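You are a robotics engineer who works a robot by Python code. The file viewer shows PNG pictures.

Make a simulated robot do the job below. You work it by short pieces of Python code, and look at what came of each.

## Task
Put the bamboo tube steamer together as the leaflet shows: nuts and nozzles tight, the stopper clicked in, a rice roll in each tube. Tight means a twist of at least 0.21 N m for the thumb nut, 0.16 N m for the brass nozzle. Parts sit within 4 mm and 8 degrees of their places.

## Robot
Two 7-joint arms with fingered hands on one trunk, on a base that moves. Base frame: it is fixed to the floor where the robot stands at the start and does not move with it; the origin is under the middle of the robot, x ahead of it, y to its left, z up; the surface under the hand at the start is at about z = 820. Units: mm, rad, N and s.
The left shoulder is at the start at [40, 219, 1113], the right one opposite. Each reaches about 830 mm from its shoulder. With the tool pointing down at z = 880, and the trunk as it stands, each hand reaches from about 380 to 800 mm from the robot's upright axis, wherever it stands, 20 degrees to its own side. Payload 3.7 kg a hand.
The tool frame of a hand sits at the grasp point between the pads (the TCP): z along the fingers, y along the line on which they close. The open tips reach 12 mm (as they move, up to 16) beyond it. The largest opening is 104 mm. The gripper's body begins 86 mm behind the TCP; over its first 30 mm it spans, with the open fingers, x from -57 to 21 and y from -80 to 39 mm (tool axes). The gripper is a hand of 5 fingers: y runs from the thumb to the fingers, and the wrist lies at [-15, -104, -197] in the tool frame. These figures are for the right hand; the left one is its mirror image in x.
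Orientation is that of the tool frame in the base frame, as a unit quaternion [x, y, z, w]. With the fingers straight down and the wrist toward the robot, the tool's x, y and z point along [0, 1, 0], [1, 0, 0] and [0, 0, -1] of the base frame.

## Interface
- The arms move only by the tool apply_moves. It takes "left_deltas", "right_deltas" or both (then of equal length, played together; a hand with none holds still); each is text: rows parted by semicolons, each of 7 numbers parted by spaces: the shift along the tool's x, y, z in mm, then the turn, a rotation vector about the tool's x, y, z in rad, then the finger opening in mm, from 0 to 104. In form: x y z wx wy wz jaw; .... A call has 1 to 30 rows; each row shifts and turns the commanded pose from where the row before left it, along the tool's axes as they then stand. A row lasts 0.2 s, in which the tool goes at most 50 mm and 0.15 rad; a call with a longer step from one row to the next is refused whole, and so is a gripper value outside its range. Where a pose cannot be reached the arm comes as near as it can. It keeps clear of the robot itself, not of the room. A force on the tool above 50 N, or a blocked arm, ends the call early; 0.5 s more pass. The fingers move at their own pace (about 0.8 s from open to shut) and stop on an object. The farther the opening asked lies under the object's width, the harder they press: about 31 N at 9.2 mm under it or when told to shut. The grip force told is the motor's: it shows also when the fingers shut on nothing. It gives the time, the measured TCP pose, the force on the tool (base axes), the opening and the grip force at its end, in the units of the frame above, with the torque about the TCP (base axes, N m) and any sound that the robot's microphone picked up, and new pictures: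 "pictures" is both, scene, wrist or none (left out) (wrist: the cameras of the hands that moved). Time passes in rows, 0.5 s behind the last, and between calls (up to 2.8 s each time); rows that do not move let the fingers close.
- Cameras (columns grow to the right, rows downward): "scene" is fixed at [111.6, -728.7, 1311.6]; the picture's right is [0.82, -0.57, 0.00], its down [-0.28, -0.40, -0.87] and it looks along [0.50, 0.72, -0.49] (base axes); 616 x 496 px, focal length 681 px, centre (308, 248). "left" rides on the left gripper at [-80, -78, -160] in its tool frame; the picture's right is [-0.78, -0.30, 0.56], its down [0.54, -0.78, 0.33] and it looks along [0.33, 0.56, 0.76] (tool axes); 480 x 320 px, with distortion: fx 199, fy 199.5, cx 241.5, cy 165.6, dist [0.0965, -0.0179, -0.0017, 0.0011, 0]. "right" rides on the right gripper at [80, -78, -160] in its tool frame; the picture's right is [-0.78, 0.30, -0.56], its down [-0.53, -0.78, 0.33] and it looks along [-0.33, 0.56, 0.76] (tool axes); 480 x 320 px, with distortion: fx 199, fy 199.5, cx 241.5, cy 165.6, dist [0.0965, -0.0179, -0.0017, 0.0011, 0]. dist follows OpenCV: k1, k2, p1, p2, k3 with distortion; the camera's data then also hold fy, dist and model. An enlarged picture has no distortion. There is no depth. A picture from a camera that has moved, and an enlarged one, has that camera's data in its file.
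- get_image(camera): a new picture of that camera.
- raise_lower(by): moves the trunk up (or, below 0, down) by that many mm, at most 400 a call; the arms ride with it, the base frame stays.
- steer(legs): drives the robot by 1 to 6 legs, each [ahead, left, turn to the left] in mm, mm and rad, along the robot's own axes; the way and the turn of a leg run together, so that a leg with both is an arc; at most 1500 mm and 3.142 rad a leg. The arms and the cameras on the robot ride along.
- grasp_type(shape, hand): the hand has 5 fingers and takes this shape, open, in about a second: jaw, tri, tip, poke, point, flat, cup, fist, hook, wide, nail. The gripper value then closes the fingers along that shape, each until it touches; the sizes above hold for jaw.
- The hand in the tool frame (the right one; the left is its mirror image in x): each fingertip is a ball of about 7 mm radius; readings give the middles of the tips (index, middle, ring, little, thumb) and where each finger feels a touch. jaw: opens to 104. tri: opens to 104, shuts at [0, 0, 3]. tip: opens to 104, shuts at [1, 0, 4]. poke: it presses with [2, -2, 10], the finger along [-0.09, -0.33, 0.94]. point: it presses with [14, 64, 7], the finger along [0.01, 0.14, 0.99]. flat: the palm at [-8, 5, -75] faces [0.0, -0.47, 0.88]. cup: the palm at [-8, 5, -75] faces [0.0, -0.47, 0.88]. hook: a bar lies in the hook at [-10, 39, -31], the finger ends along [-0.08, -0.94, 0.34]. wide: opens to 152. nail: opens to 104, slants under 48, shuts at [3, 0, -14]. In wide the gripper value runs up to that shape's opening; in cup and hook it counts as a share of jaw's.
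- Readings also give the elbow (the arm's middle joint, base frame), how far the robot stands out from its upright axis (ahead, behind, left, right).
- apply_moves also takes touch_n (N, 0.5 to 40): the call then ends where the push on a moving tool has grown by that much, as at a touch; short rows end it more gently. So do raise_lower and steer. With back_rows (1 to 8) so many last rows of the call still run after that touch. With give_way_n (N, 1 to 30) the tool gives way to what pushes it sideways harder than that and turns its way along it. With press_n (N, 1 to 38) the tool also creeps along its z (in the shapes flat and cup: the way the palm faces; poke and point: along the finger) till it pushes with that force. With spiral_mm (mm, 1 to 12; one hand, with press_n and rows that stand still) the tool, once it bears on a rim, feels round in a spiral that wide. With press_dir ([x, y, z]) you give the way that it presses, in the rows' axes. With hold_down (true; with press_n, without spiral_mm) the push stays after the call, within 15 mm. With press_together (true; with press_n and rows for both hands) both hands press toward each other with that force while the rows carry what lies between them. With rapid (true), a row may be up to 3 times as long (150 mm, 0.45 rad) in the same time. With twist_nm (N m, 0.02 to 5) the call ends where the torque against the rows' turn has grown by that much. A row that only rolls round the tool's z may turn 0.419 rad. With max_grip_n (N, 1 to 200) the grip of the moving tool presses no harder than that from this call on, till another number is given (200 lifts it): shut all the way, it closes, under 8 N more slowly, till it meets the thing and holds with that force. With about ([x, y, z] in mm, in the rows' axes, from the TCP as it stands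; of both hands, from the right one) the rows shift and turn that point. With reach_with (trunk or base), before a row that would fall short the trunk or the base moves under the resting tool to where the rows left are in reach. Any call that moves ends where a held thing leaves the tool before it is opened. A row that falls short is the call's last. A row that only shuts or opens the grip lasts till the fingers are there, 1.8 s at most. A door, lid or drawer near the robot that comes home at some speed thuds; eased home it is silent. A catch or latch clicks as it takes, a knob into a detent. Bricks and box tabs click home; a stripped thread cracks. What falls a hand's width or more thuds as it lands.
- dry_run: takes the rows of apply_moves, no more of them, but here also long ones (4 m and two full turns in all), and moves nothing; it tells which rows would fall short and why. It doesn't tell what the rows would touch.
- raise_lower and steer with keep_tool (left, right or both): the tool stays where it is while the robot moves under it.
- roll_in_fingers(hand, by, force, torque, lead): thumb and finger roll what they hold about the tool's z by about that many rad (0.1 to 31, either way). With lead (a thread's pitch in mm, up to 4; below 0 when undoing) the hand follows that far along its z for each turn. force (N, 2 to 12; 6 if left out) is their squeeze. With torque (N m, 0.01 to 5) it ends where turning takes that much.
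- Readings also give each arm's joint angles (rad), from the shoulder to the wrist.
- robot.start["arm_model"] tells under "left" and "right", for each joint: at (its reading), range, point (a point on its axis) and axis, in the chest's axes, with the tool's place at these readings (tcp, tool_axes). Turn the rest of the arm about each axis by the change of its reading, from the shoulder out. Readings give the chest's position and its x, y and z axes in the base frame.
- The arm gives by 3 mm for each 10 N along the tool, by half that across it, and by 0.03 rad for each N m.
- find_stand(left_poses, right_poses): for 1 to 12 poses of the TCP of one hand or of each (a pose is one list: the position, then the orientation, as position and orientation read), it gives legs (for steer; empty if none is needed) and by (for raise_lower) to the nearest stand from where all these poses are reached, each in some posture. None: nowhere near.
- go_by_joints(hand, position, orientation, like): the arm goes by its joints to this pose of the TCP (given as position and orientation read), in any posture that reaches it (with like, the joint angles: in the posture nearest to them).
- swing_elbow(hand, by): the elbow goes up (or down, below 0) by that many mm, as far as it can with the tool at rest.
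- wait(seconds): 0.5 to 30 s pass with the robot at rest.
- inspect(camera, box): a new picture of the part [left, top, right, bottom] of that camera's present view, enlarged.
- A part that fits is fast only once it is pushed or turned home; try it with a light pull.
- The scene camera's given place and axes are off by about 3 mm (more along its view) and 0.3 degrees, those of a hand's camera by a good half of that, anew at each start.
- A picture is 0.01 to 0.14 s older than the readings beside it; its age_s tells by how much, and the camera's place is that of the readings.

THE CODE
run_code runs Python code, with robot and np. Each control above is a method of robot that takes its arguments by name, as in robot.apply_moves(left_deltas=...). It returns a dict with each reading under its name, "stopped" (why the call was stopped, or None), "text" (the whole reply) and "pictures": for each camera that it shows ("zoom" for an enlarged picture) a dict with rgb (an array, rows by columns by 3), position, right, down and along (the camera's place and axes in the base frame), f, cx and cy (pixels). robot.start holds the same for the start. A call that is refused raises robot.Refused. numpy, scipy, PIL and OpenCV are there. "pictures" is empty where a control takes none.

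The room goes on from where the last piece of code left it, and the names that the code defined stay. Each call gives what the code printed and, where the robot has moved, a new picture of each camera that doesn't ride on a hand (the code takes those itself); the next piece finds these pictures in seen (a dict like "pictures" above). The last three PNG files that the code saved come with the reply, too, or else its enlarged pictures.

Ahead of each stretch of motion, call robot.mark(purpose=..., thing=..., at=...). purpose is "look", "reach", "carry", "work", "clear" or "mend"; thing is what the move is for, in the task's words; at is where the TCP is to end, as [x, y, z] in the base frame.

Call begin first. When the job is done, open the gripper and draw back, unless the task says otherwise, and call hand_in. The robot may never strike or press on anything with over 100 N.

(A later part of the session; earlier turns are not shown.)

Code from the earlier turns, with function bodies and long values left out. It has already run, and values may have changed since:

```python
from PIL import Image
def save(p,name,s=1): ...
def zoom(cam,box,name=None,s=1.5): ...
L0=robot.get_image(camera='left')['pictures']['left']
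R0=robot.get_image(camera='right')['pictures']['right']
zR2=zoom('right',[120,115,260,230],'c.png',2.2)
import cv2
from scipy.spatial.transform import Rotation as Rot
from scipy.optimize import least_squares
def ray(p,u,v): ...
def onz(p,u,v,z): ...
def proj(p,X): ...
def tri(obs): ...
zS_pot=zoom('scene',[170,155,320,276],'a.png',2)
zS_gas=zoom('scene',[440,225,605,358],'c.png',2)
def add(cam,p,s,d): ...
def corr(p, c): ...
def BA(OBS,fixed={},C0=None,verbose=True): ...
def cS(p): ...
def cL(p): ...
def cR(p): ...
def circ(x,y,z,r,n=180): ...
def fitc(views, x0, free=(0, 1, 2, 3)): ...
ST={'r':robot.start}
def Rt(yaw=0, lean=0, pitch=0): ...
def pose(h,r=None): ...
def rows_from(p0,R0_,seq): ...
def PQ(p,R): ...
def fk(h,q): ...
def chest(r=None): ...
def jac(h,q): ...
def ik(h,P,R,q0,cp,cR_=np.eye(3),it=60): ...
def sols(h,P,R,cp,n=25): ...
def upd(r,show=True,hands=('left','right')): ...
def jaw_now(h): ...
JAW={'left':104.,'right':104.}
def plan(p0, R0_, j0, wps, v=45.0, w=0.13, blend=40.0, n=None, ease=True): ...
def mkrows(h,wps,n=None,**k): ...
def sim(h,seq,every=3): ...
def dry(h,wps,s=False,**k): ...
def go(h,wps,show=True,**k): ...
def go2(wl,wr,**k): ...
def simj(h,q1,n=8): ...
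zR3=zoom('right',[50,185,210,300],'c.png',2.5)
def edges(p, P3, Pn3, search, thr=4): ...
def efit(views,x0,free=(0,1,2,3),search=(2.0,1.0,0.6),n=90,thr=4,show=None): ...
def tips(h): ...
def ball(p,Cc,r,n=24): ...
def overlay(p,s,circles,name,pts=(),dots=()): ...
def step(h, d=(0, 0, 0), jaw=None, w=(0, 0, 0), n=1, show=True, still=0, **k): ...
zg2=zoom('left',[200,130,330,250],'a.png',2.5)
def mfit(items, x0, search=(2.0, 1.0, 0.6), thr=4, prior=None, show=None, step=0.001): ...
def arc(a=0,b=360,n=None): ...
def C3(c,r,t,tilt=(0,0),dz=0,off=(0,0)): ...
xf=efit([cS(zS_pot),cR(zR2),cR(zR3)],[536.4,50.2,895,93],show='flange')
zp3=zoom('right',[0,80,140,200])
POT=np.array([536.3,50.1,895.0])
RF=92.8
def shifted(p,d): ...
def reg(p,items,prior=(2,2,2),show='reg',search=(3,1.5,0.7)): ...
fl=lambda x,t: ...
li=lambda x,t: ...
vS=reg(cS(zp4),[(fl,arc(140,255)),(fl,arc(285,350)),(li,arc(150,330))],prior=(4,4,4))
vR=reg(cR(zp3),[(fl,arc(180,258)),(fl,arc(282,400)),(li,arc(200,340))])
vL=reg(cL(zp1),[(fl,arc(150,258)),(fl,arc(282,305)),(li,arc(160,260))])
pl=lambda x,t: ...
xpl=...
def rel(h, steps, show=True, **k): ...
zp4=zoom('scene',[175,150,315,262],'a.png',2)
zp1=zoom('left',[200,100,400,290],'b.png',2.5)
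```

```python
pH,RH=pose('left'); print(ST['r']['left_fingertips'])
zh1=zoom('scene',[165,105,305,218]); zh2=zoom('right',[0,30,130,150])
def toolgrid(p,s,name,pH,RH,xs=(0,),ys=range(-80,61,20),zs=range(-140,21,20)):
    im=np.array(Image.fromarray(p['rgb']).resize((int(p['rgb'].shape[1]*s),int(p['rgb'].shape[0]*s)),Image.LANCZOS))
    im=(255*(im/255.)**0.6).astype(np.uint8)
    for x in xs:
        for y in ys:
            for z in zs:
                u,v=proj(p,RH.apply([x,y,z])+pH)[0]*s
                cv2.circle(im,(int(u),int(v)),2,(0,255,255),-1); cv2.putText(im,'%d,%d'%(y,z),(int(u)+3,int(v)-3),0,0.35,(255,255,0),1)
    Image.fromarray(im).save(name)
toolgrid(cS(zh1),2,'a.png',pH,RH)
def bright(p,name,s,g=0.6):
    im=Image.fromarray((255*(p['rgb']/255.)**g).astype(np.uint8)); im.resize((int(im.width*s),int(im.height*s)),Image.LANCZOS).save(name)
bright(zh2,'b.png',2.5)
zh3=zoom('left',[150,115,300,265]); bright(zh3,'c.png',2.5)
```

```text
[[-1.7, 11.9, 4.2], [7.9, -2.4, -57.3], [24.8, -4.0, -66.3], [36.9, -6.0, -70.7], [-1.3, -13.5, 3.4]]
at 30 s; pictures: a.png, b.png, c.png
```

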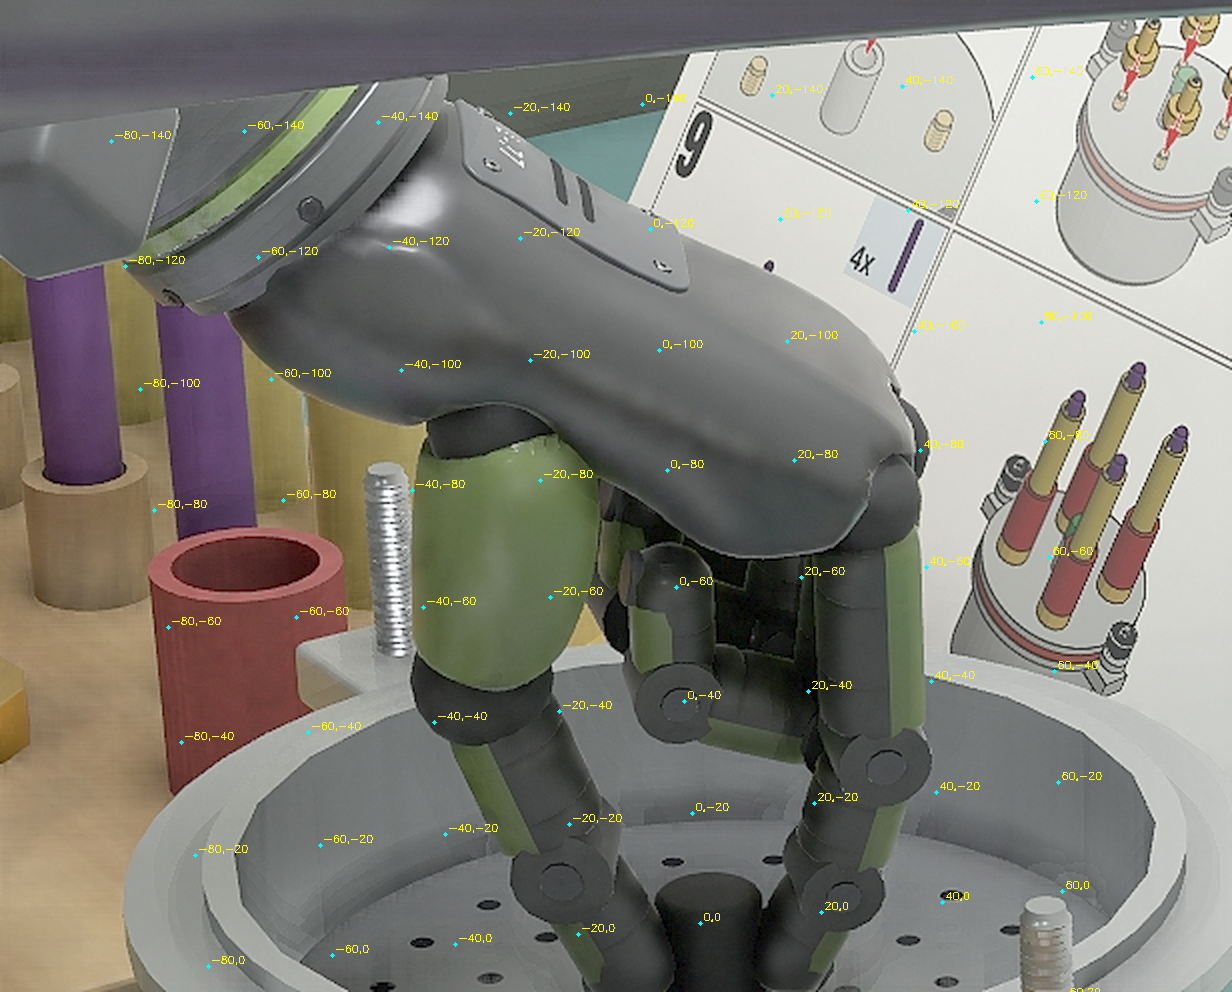

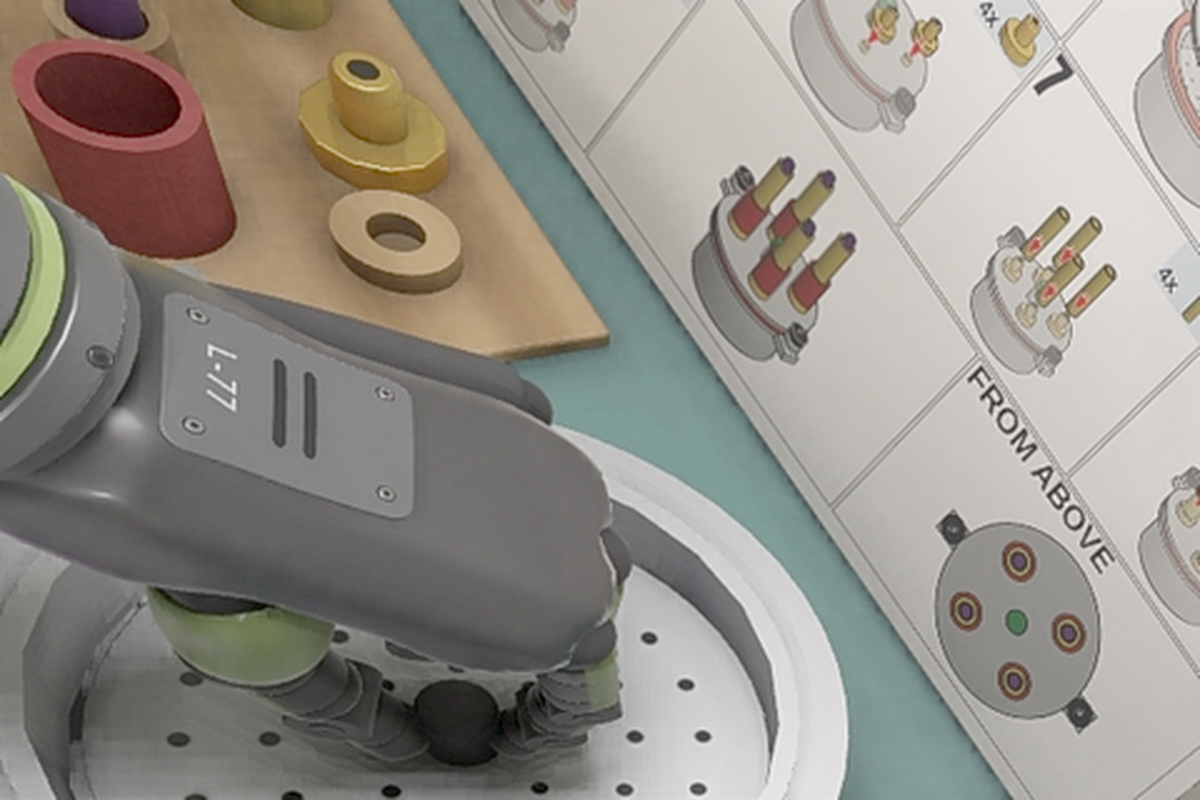

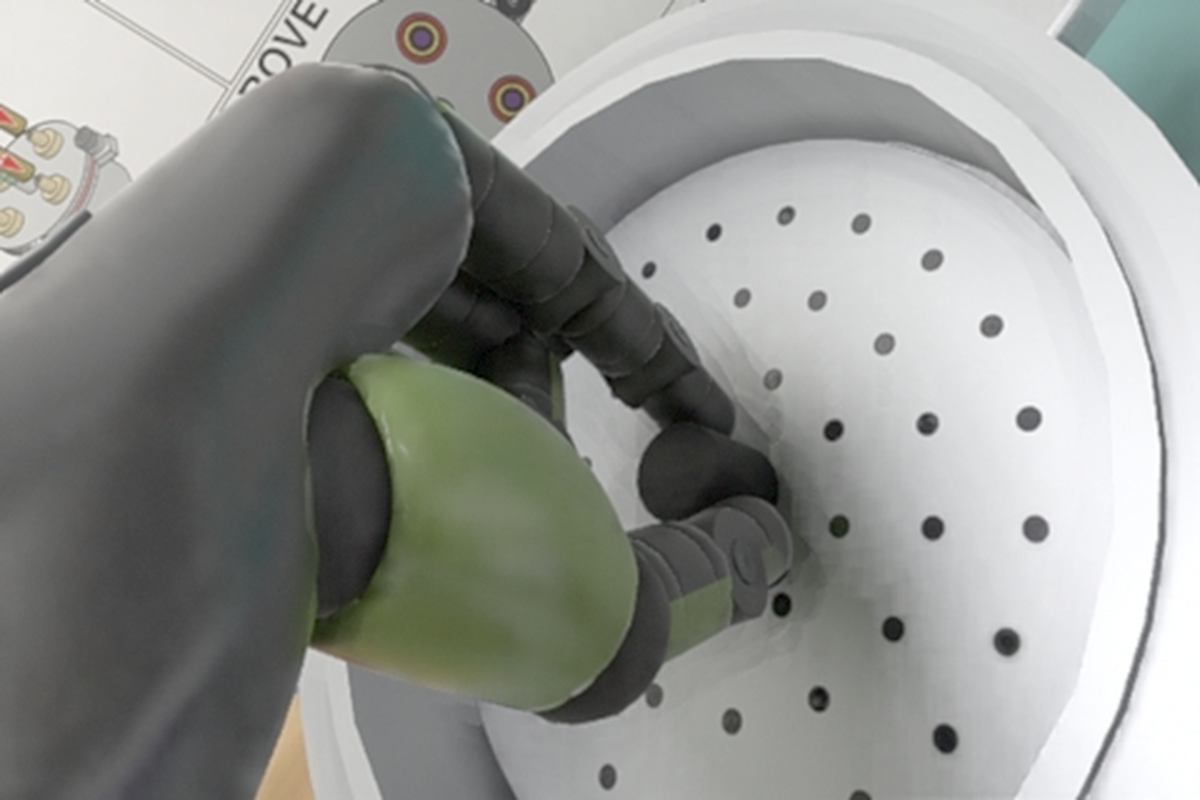

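```python
def mount(p,r,h):
    P,R=pose(h,r); return R.inv().apply(p['position']-P), R.inv().apply(np.stack([p['right'],p['down'],p['along']]))
print(mount(zh3,ST['r'],'left')); print(mount(L0,robot.start,'left')); print(mount(R0,robot.start,'right'))
# exact nominal mount: looks at a point; built from the start picture
def ortho(M):
    U,_,Vt=np.linalg.svd(M); return U@Vt
Ml=ortho(mount(L0,robot.start,'left')[1]+mount(zh3,ST['r'],'left')[1]); Mr=ortho(mount(R0,robot.start,'right')[1]+mount(zh2,ST['r'],'right')[1])
sgn=np.array([[1,-1,-1],[-1,1,1],[-1,1,1]]); Ml=ortho(Ml+Mr*sgn); Mr=Ml*sgn; print(np.round(Ml,4).tolist())
MOUNT={'left':(np.array([-80,-78,-160.]),Ml),'right':(np.array([80,-78,-160.]),Mr)}
def intool(p,h):
    q=dict(p); q['position']=MOUNT[h][0].copy(); q['right'],q['down'],q['along']=MOUNT[h][1]; return q
for nm,cf in (('raw',lambda p:p),('cL',cL)):
    v=cf(intool(zg2,'left'))
    mfit([(v,pl,arc(100,300))],[-1,0,14,0,0,72.75],prior=[5,5,5,.3,.3,.01],search=(4,2,1,0.6),show='on table '+nm)
zg3=zoom('right',[190,170,265,250]); zl3=zoom('right',[85,205,195,320])
xg=efit([(cR(zg3),(60,330))],[777.8,-257.6,826,91.8],free=(0,1,3),search=(4,2,1),show='gasket out R')
efit([(cR(zg3),(30,330))],[777.8,-257.6,826,82.2],free=(0,1,3),search=(4,2,1),show='gasket in R')
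xg=efit([(cS(zS_gas),(-30,140))],[777.8,-257.6,826,91.8],free=(0,1,3),show='gasket out S')
xg=efit([(cS(zS_gas))],[777.8,-257.6,826,82.2],free=(0,1,3),show='gasket in S')
overlay(cS(zS_gas),2,[xg,[*xg[:3],92],[xg[0],xg[1],820,92]],'a.png'); overlay(cR(zg3),2.5,[xg,[*xg[:3],92]],'b.png')
```

```text
(array([ -81.1 ,  -78.18, -159.41]), array([[-0.78, -0.3 ,  0.56],
       [ 0.53, -0.78,  0.33],
       [ 0.33,  0.56,  0.76]]))
(array([ -78.89,  -77.76, -159.18]), array([[-0.78, -0.3 ,  0.56],
       [ 0.54, -0.77,  0.33],
       [ 0.33,  0.56,  0.76]]))
(array([  78.8,  -77.8, -160.5]), array([[-0.78,  0.3 , -0.56],
       [-0.53, -0.78,  0.33],
       [-0.34,  0.55,  0.76]]))
[[-0.7763, -0.2962, 0.5564], [0.5346, -0.777, 0.3322], [0.3339, 0.5554, 0.7616]]
on table raw [ 1.79 -1.29 12.22 -0.01  0.04 72.75] [(33, 0.03)]
on table cL [-0.58 -1.28 12.46  0.03 -0.09 72.75] [(33, 0.03)]
gasket out R [ 777.69 -259.05  826.     92.19] n [60] med 0.06 in 0.93
gasket in R [ 777.68 -259.09  826.     82.08] n [75] med 0.13 in 0.87
gasket out S [ 777.96 -258.07  826.     92.02] n [42] med 0.04 in 1.00
gasket in S [ 777.96 -257.87  826.     81.93] n [90] med 0.09 in 0.97
at 30 s; pictures: a.png, b.png
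```

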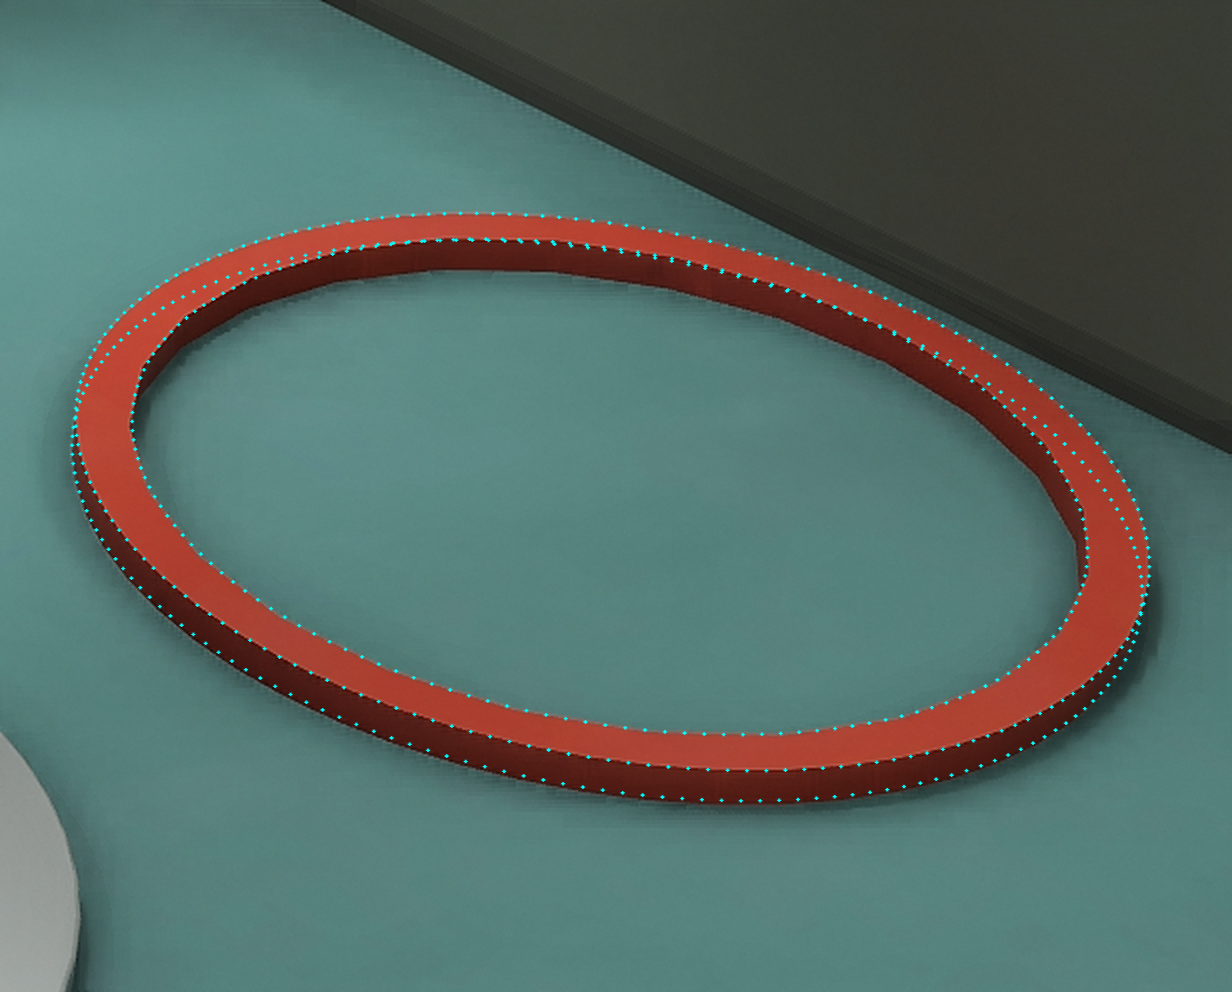

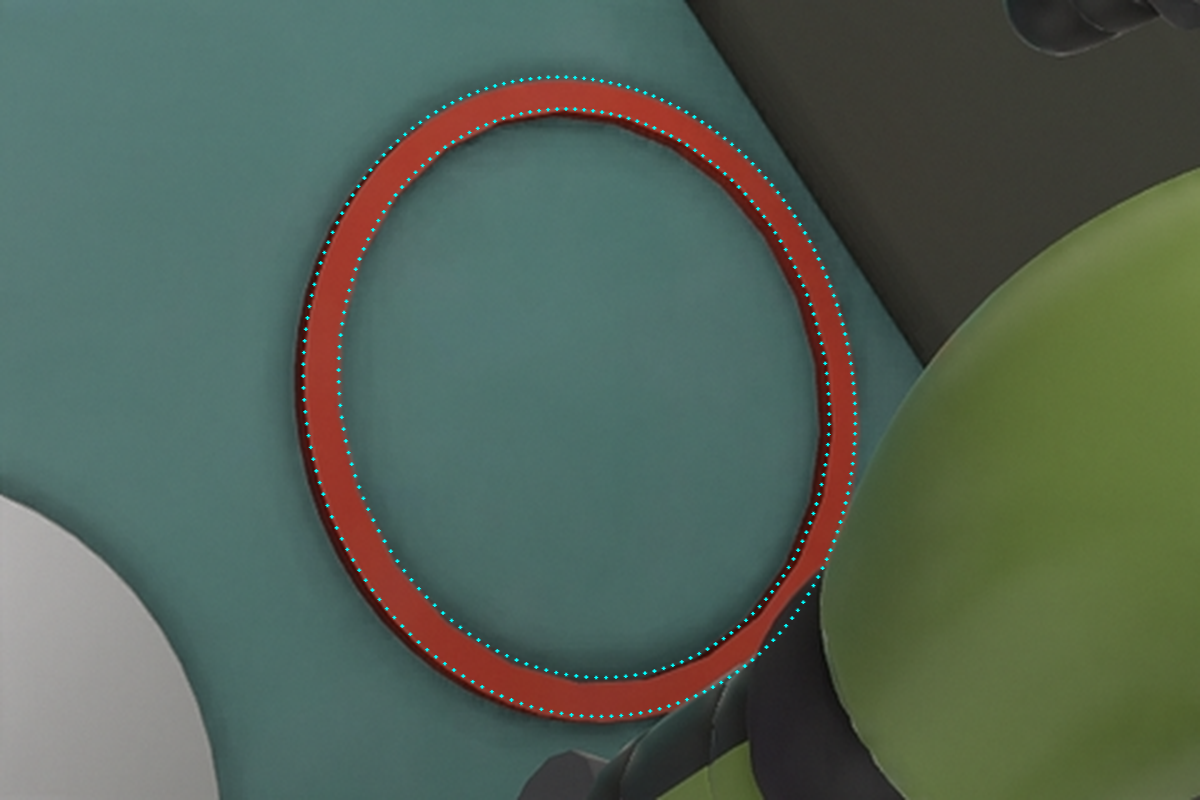

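```python
GAS=np.array([777.8,-258.3]); yg=20
gp=GAS-87*np.array([np.cos(np.radians(yg)),np.sin(np.radians(yg))])
robot.mark(purpose='clear',thing='perforated plate',at=[470,300,995])
r=step('left',jaw=34,show=False)
r=upd(robot.grasp_type(shape='nail',hand='right'),hands=('right',)); print(r['right_fingertips'])
p,R=pose('left')
wl=[([p[0],p[1],975],Rt(-25),36,35),([472,295,995],Rt(-30),44)]
wr=[([gp[0]-15,gp[1]+10,960],Rt(yg),30,80),([gp[0],gp[1],850],Rt(yg),22)]
dry('left',wl,s=True); dry('right',wr,s=True)
```

```text
right p [ 583.8 -191.7 1180.1] yaw 28.0 z [-0. -0. -1.] F [0.0, 0.6, -1.0] T [0.01, 0.02, -0.01] w 97.4 g 0.0 elb [374.7, -489.8, 1259.3] q [1.763, 0.948, -1.206, 2.028, -1.611, 1.459, -2.517]
  t 32.6 chest [143.6, -25.7, 1212.7]
[[0.6, 58.1, 1.9], [-8.5, -3.6, -43.2], [-24.7, -6.6, -51.9], [-36.2, -8.6, -54.7], [0.5, -59.1, 1.8]]
10 rows: every row is in reach
   0 [536.  52. 899.] e0.0 elb [ 352.  377. 1019.] [ 0.67  0.68 -1.05  2.25  0.47 -1.43  0.81]
   3 [524.  99. 979.] e0.0 elb [ 350.  416. 1064.] [ 0.78  0.83 -0.84  2.4   0.8  -1.53  0.77]
   6 [493. 217. 989.] e0.1 elb [ 220.  505. 1183.] [ 0.52  1.46 -0.6   2.46  1.13 -1.01  0.54]
   9 [472. 295. 995.] e0.0 elb [ 156.  492. 1311.] [ 0.43  1.93 -0.73  2.37  1.54 -0.51  0.12]
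10 rows: every row is in reach
   0 [ 591. -198. 1165.] e0.0 elb [ 376. -497. 1249.] [ 1.73  0.96 -1.23  2.03 -1.65  1.42 -2.52]
   3 [ 638. -240. 1057.] e0.0 elb [ 357. -512. 1204.] [ 1.5   1.05 -1.34  1.97 -1.86  1.18 -2.6 ]
   6 [ 681. -277.  937.] e0.0 elb [ 358. -507. 1162.] [ 1.28  1.02 -1.44  1.75 -2.03  0.9  -2.66]
   9 [ 696. -288.  850.] e0.0 elb [ 367. -492. 1129.] [ 1.14  0.94 -1.49  1.56 -2.11  0.7  -2.69]
at 33 s; pictures: scene
```

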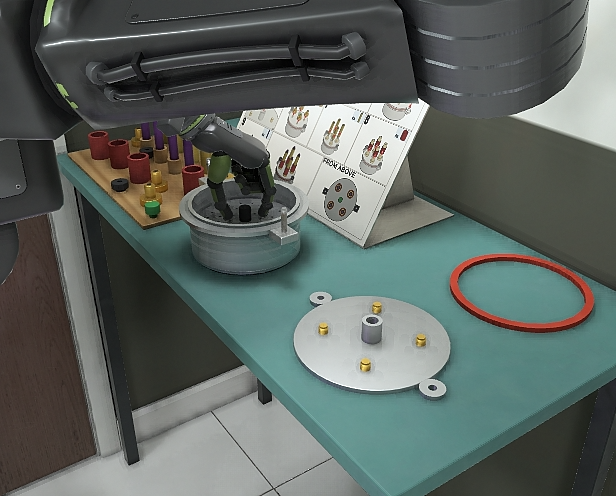

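```python
wl=[([p[0],p[1],975],Rt(-25),36,35),([545,290,995],Rt(-35),44)]
r1=dry('left',wl,s=True); r2=dry('right',wr)
if 'every row' in r1['text'] and 'every row' in r2['text']:
    robot.mark(purpose='reach',thing='red gasket ring',at=[float(gp[0]),float(gp[1]),826])
    r=go2(wl,wr); print(r['right_fingertips'])
    zg4=zoom('right',[130,80,330,260],'a.png',2.5)
    zs=zoom('scene',[420,200,605,350],'b.png',2)
    L3=robot.get_image(camera='left')['pictures']['left']; save(L3,'c.png',2)
```

```text
9 rows: every row is in reach
   0 [536.  52. 900.] e0.0 elb [ 352.  377. 1019.] [ 0.68  0.68 -1.04  2.26  0.47 -1.43  0.81]
   3 [539. 113. 980.] e0.0 elb [ 343.  426. 1072.] [ 0.78  0.88 -0.82  2.35  0.86 -1.46  0.69]
   6 [543. 246. 991.] e0.1 elb [ 237.  500. 1165.] [ 0.61  1.38 -0.62  2.22  1.32 -1.03  0.2 ]
   8 [545. 290. 995.] e0.0 elb [ 213.  507. 1198.] [ 0.56  1.51 -0.6   2.12  1.53 -0.91 -0.03]
10 rows: every row is in reach
left p [544.2 287.3 994.8] yaw -34.9 z [ 0.  0. -1.] F [-0.8, -0.8, 0.1] T [0.0, -0.01, 0.0] w 42.0 g 0.1 elb [210.0, 508.8, 1197.2] q [0.552, 1.51, -0.593, 2.14, 1.506, -0.918, -0.007]
right p [ 697.3 -289.   850.6] yaw 20.0 z [-0. -0. -1.] F [0.3, 0.0, 0.8] T [-0.03, 0.01, 0.0] w 22.1 g 0.0 elb [362.7, -490.8, 1130.1] q [1.134, 0.948, -1.478, 1.566, -2.103, 0.702, -2.698]
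  * left joints allow a turn about the tool's z of : [3.142, -2.618]
  * right joints allow a turn about the tool's z of : [2.793, -0.175]
  t 38.0 chest [143.7, -24.6, 1213.0]
[[2.9, 17.1, -13.8], [-8.7, -4.5, -48.0], [-24.7, -7.0, -55.3], [-37.4, -7.5, -61.7], [1.7, -19.7, -15.6]]
at 38 s; pictures: scene, a.png, b.png, c.png
```

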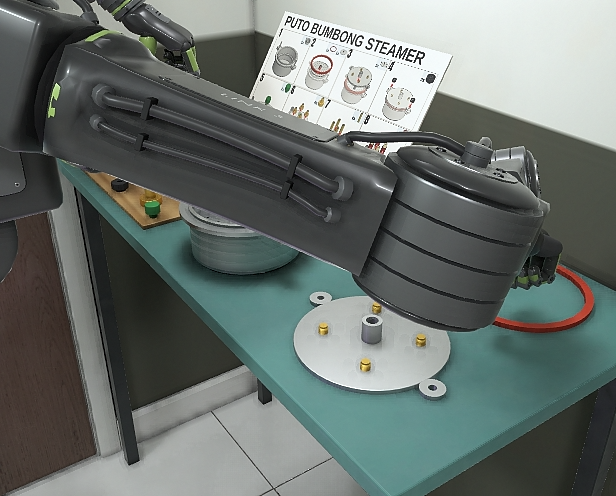

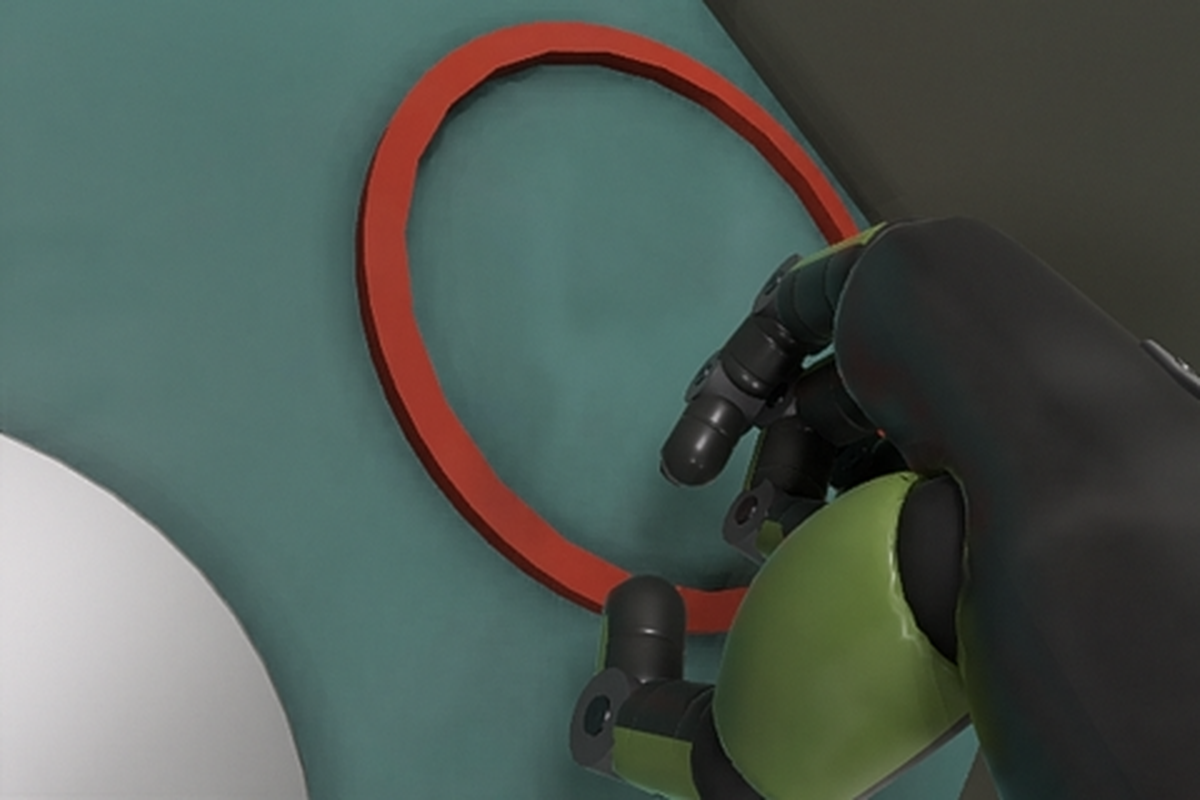

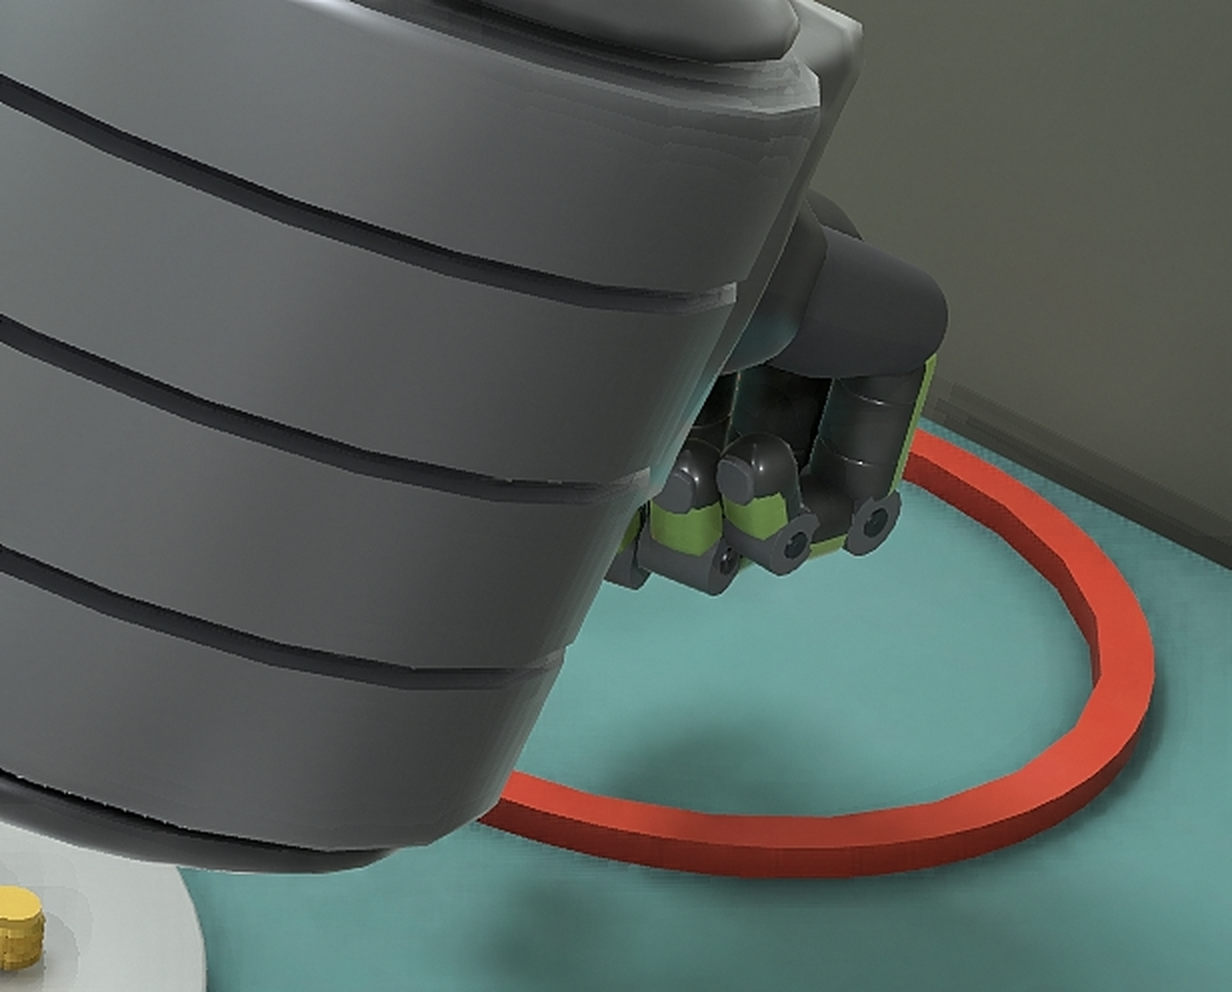

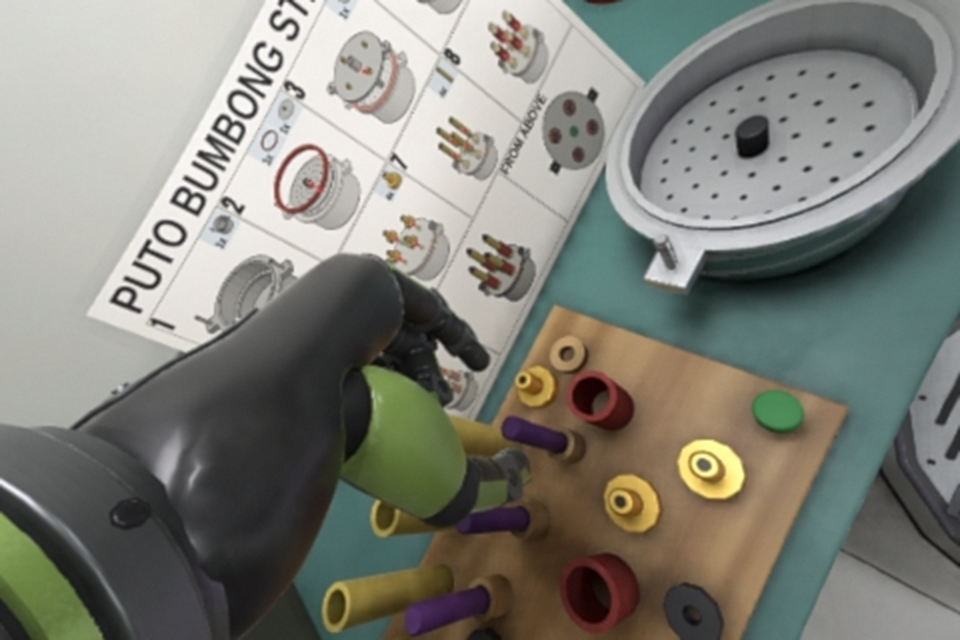

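```python
v=cR(zg4)
g1=efit([(v,(40,200))],[777.8,-258.3,826,82.0],free=(0,1,2),search=(3,1.5,.7),show='in')
g2=efit([(v,(20,190))],[777.8,-258.3,826,92.1],free=(0,1,2),search=(3,1.5,.7),show='out')
T=tips('right'); m=T[[0,4]].mean(0); print(m,np.linalg.norm(m[:2]-g1[:2]),np.linalg.norm(m[:2]-g2[:2]))
vt=cR(intool(zg4,'right')); ft=np.array(ST['r']['right_fingertips'])
overlay(vt,2.5,[],'a.png',dots=[ball(vt,ft[0],7),ball(vt,ft[4],7)])
print(mount(zg4,ST['r'],'right')[0])
```

```text
in [ 777.71 -259.98  826.34   82.  ] n [40] med 0.11 in 0.93
out [ 777.68 -260.01  826.45   92.1 ] n [42] med 0.04 in 1.00
[ 695.33 -287.23  865.3 ] 86.77215561016146 86.73911955471904
[  79.68  -79.77 -159.42]
at 38 s; pictures: a.png
```

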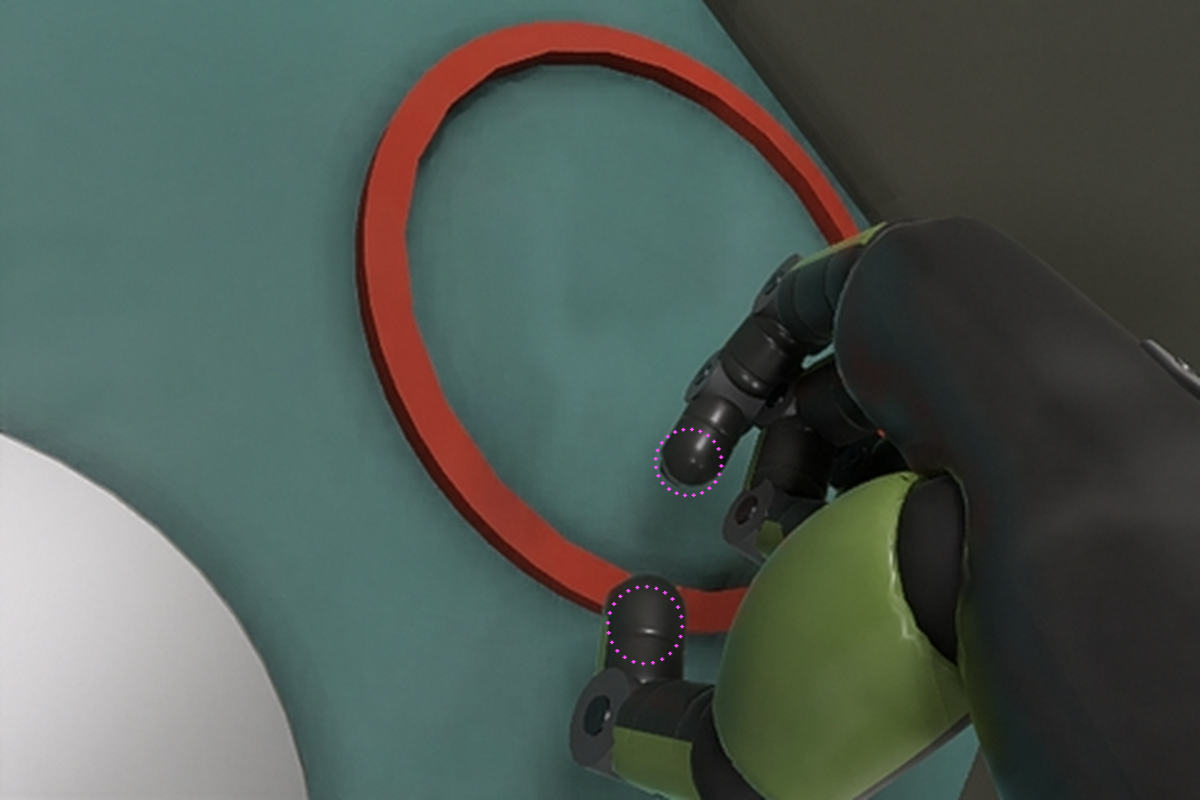

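```python
robot.mark(purpose='reach',thing='red gasket ring',at=[698,-288.6,813])
r=rel('right',[((0.9,0.3,-16),),((0,0,-11),),((0,0,-5),)],show=False)
r=step('right',n=3,press_n=3); print(r['right_fingertips'])
```

```text
right p [ 697.8 -289.   816.1] yaw 20.0 z [-0. -0. -1.] F [-0.1, -0.4, -0.5] T [0.02, 0.01, -0.01] w 22.2 g 0.0 elb [366.2, -483.3, 1114.0] q [1.075, 0.908, -1.492, 1.492, -2.142, 0.63, -2.695]
  * left_mean force : [0.21, 0.1, -0.39]
  * right_mean force : [0.0, -0.04, 0.13]
  * right joints allow a turn about the tool's z of : [2.618, -0.175]
  t 40.1 chest [143.7, -24.6, 1213.0]
[[2.9, 17.1, -13.8], [-8.7, -4.5, -48.0], [-24.7, -7.0, -55.3], [-37.5, -7.8, -62.3], [1.7, -19.7, -15.6]]
at 40 s; pictures: scene
```

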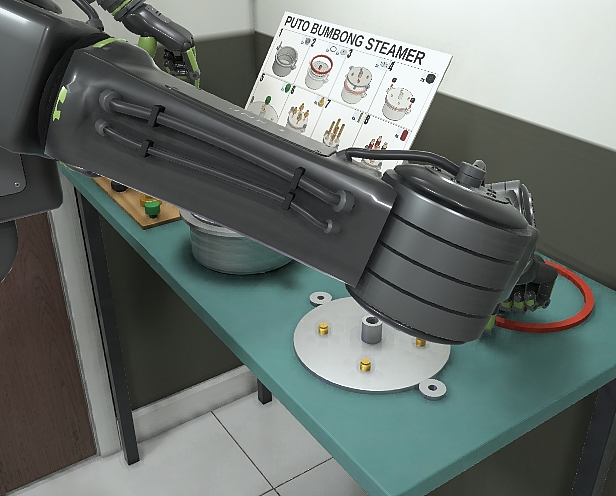

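```python
r=step('right',n=6,press_n=3); print(r['right_fingertips'])
zg5=zoom('right',[190,150,300,250],'a.png',2.5)
```

```text
right p [ 696.6 -288.6  813. ] yaw 20.0 z [ 0. -0. -1.] F [0.5, 0.0, 3.7] T [0.03, 0.03, -0.01] w 21.7 g 0.2 elb [369.6, -477.6, 1113.3] q [1.07, 0.904, -1.492, 1.485, -2.143, 0.621, -2.695]
  * left_mean force : [-0.09, -0.12, 0.22]
  * right_mean force : [0.07, -0.03, 1.95]
  * right_touch : [[5.9, 13.2, -6.6], None, None, None, [2.1, -19.0, -7.4]]
  * right joints allow a turn about the tool's z of : [2.618, -0.175]
  t 41.6 chest [143.2, -24.3, 1213.0]
[[1.8, 18.7, -14.2], [-8.7, -4.5, -48.0], [-24.7, -7.0, -55.3], [-37.5, -7.8, -62.3], [1.7, -19.7, -15.6]]
at 42 s; pictures: scene, a.png
```

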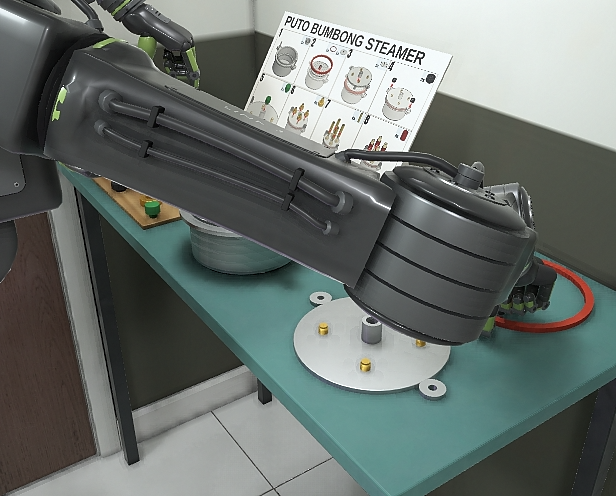

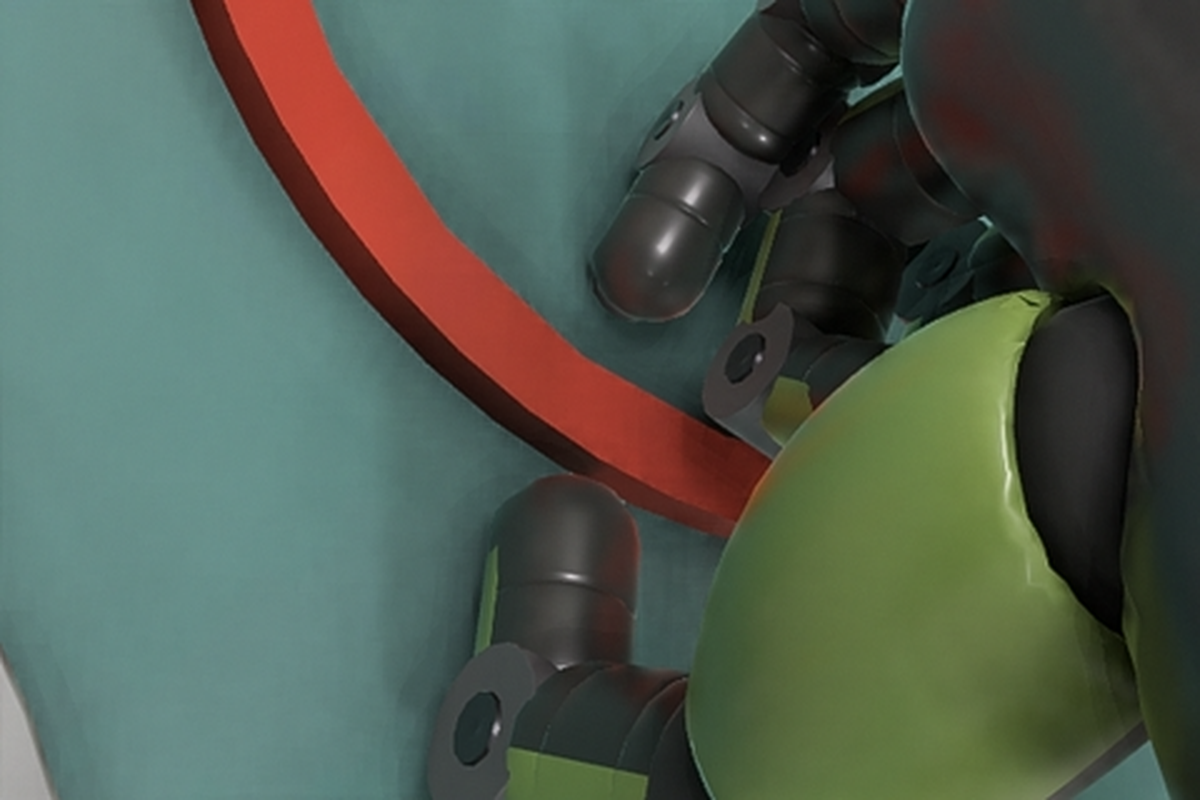

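```python
r=step('right',jaw=0,still=2,max_grip_n=12,press_n=3); print(r['right_fingertips'])
zg5=zoom('right',[190,150,300,250],'a.png',2.5)
if r['right_gripper_width']>2:
    robot.mark(purpose='carry',thing='red gasket ring',at=[470,-6,893])
    r=step('right',(0,0,32),n=4); print(r['right_fingertips'])
    zg6=zoom('right',[130,80,330,260],'b.png',2.5)
    zs=zoom('scene',[440,200,616,350],'c.png',2)
```

```text
right p [ 698.9 -287.8  812.5] yaw 20.0 z [ 0. -0. -1.] F [1.2, -1.0, 3.2] T [0.02, -0.06, 0.01] w 8.7 g 5.6 elb [369.6, -477.6, 1113.3] q [1.072, 0.904, -1.492, 1.487, -2.145, 0.623, -2.693]
  * left_mean force : [0.22, -0.24, 0.0]
  * right_mean force : [1.03, 0.33, 3.03]
  * right_touch : [[6.8, 9.3, -6.4], None, None, None, None]
  * right joints allow a turn about the tool's z of : [2.618, -0.175]
  t 42.7 chest [143.6, -24.2, 1213.0]
[[4.2, 6.8, -13.8], [-8.7, -4.5, -48.0], [-24.7, -7.0, -55.3], [-37.5, -7.8, -62.3], [3.2, -17.8, -14.9]]
right p [ 695.9 -288.8  842.2] yaw 20.0 z [ 0. -0. -1.] F [-0.1, -0.1, -0.5] T [-0.03, 0.06, -0.01] w 2.3 g 11.9 elb [364.6, -486.9, 1127.1] q [1.117, 0.939, -1.478, 1.552, -2.114, 0.688, -2.698]
  * right_touch : [[0.9, 1.4, -9.8], None, None, None, [-1.6, -5.8, -9.5]]
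  * right joints allow a turn about the tool's z of : [2.793, -0.175]
  t 44.1 chest [143.7, -24.6, 1213.0]
[[4.0, 6.5, -12.9], [-9.2, -4.3, -57.8], [-25.1, -5.9, -64.3], [-36.0, -6.8, -69.6], [0.5, -12.1, -15.2]]
at 44 s; pictures: scene, a.png, b.png, c.png
```

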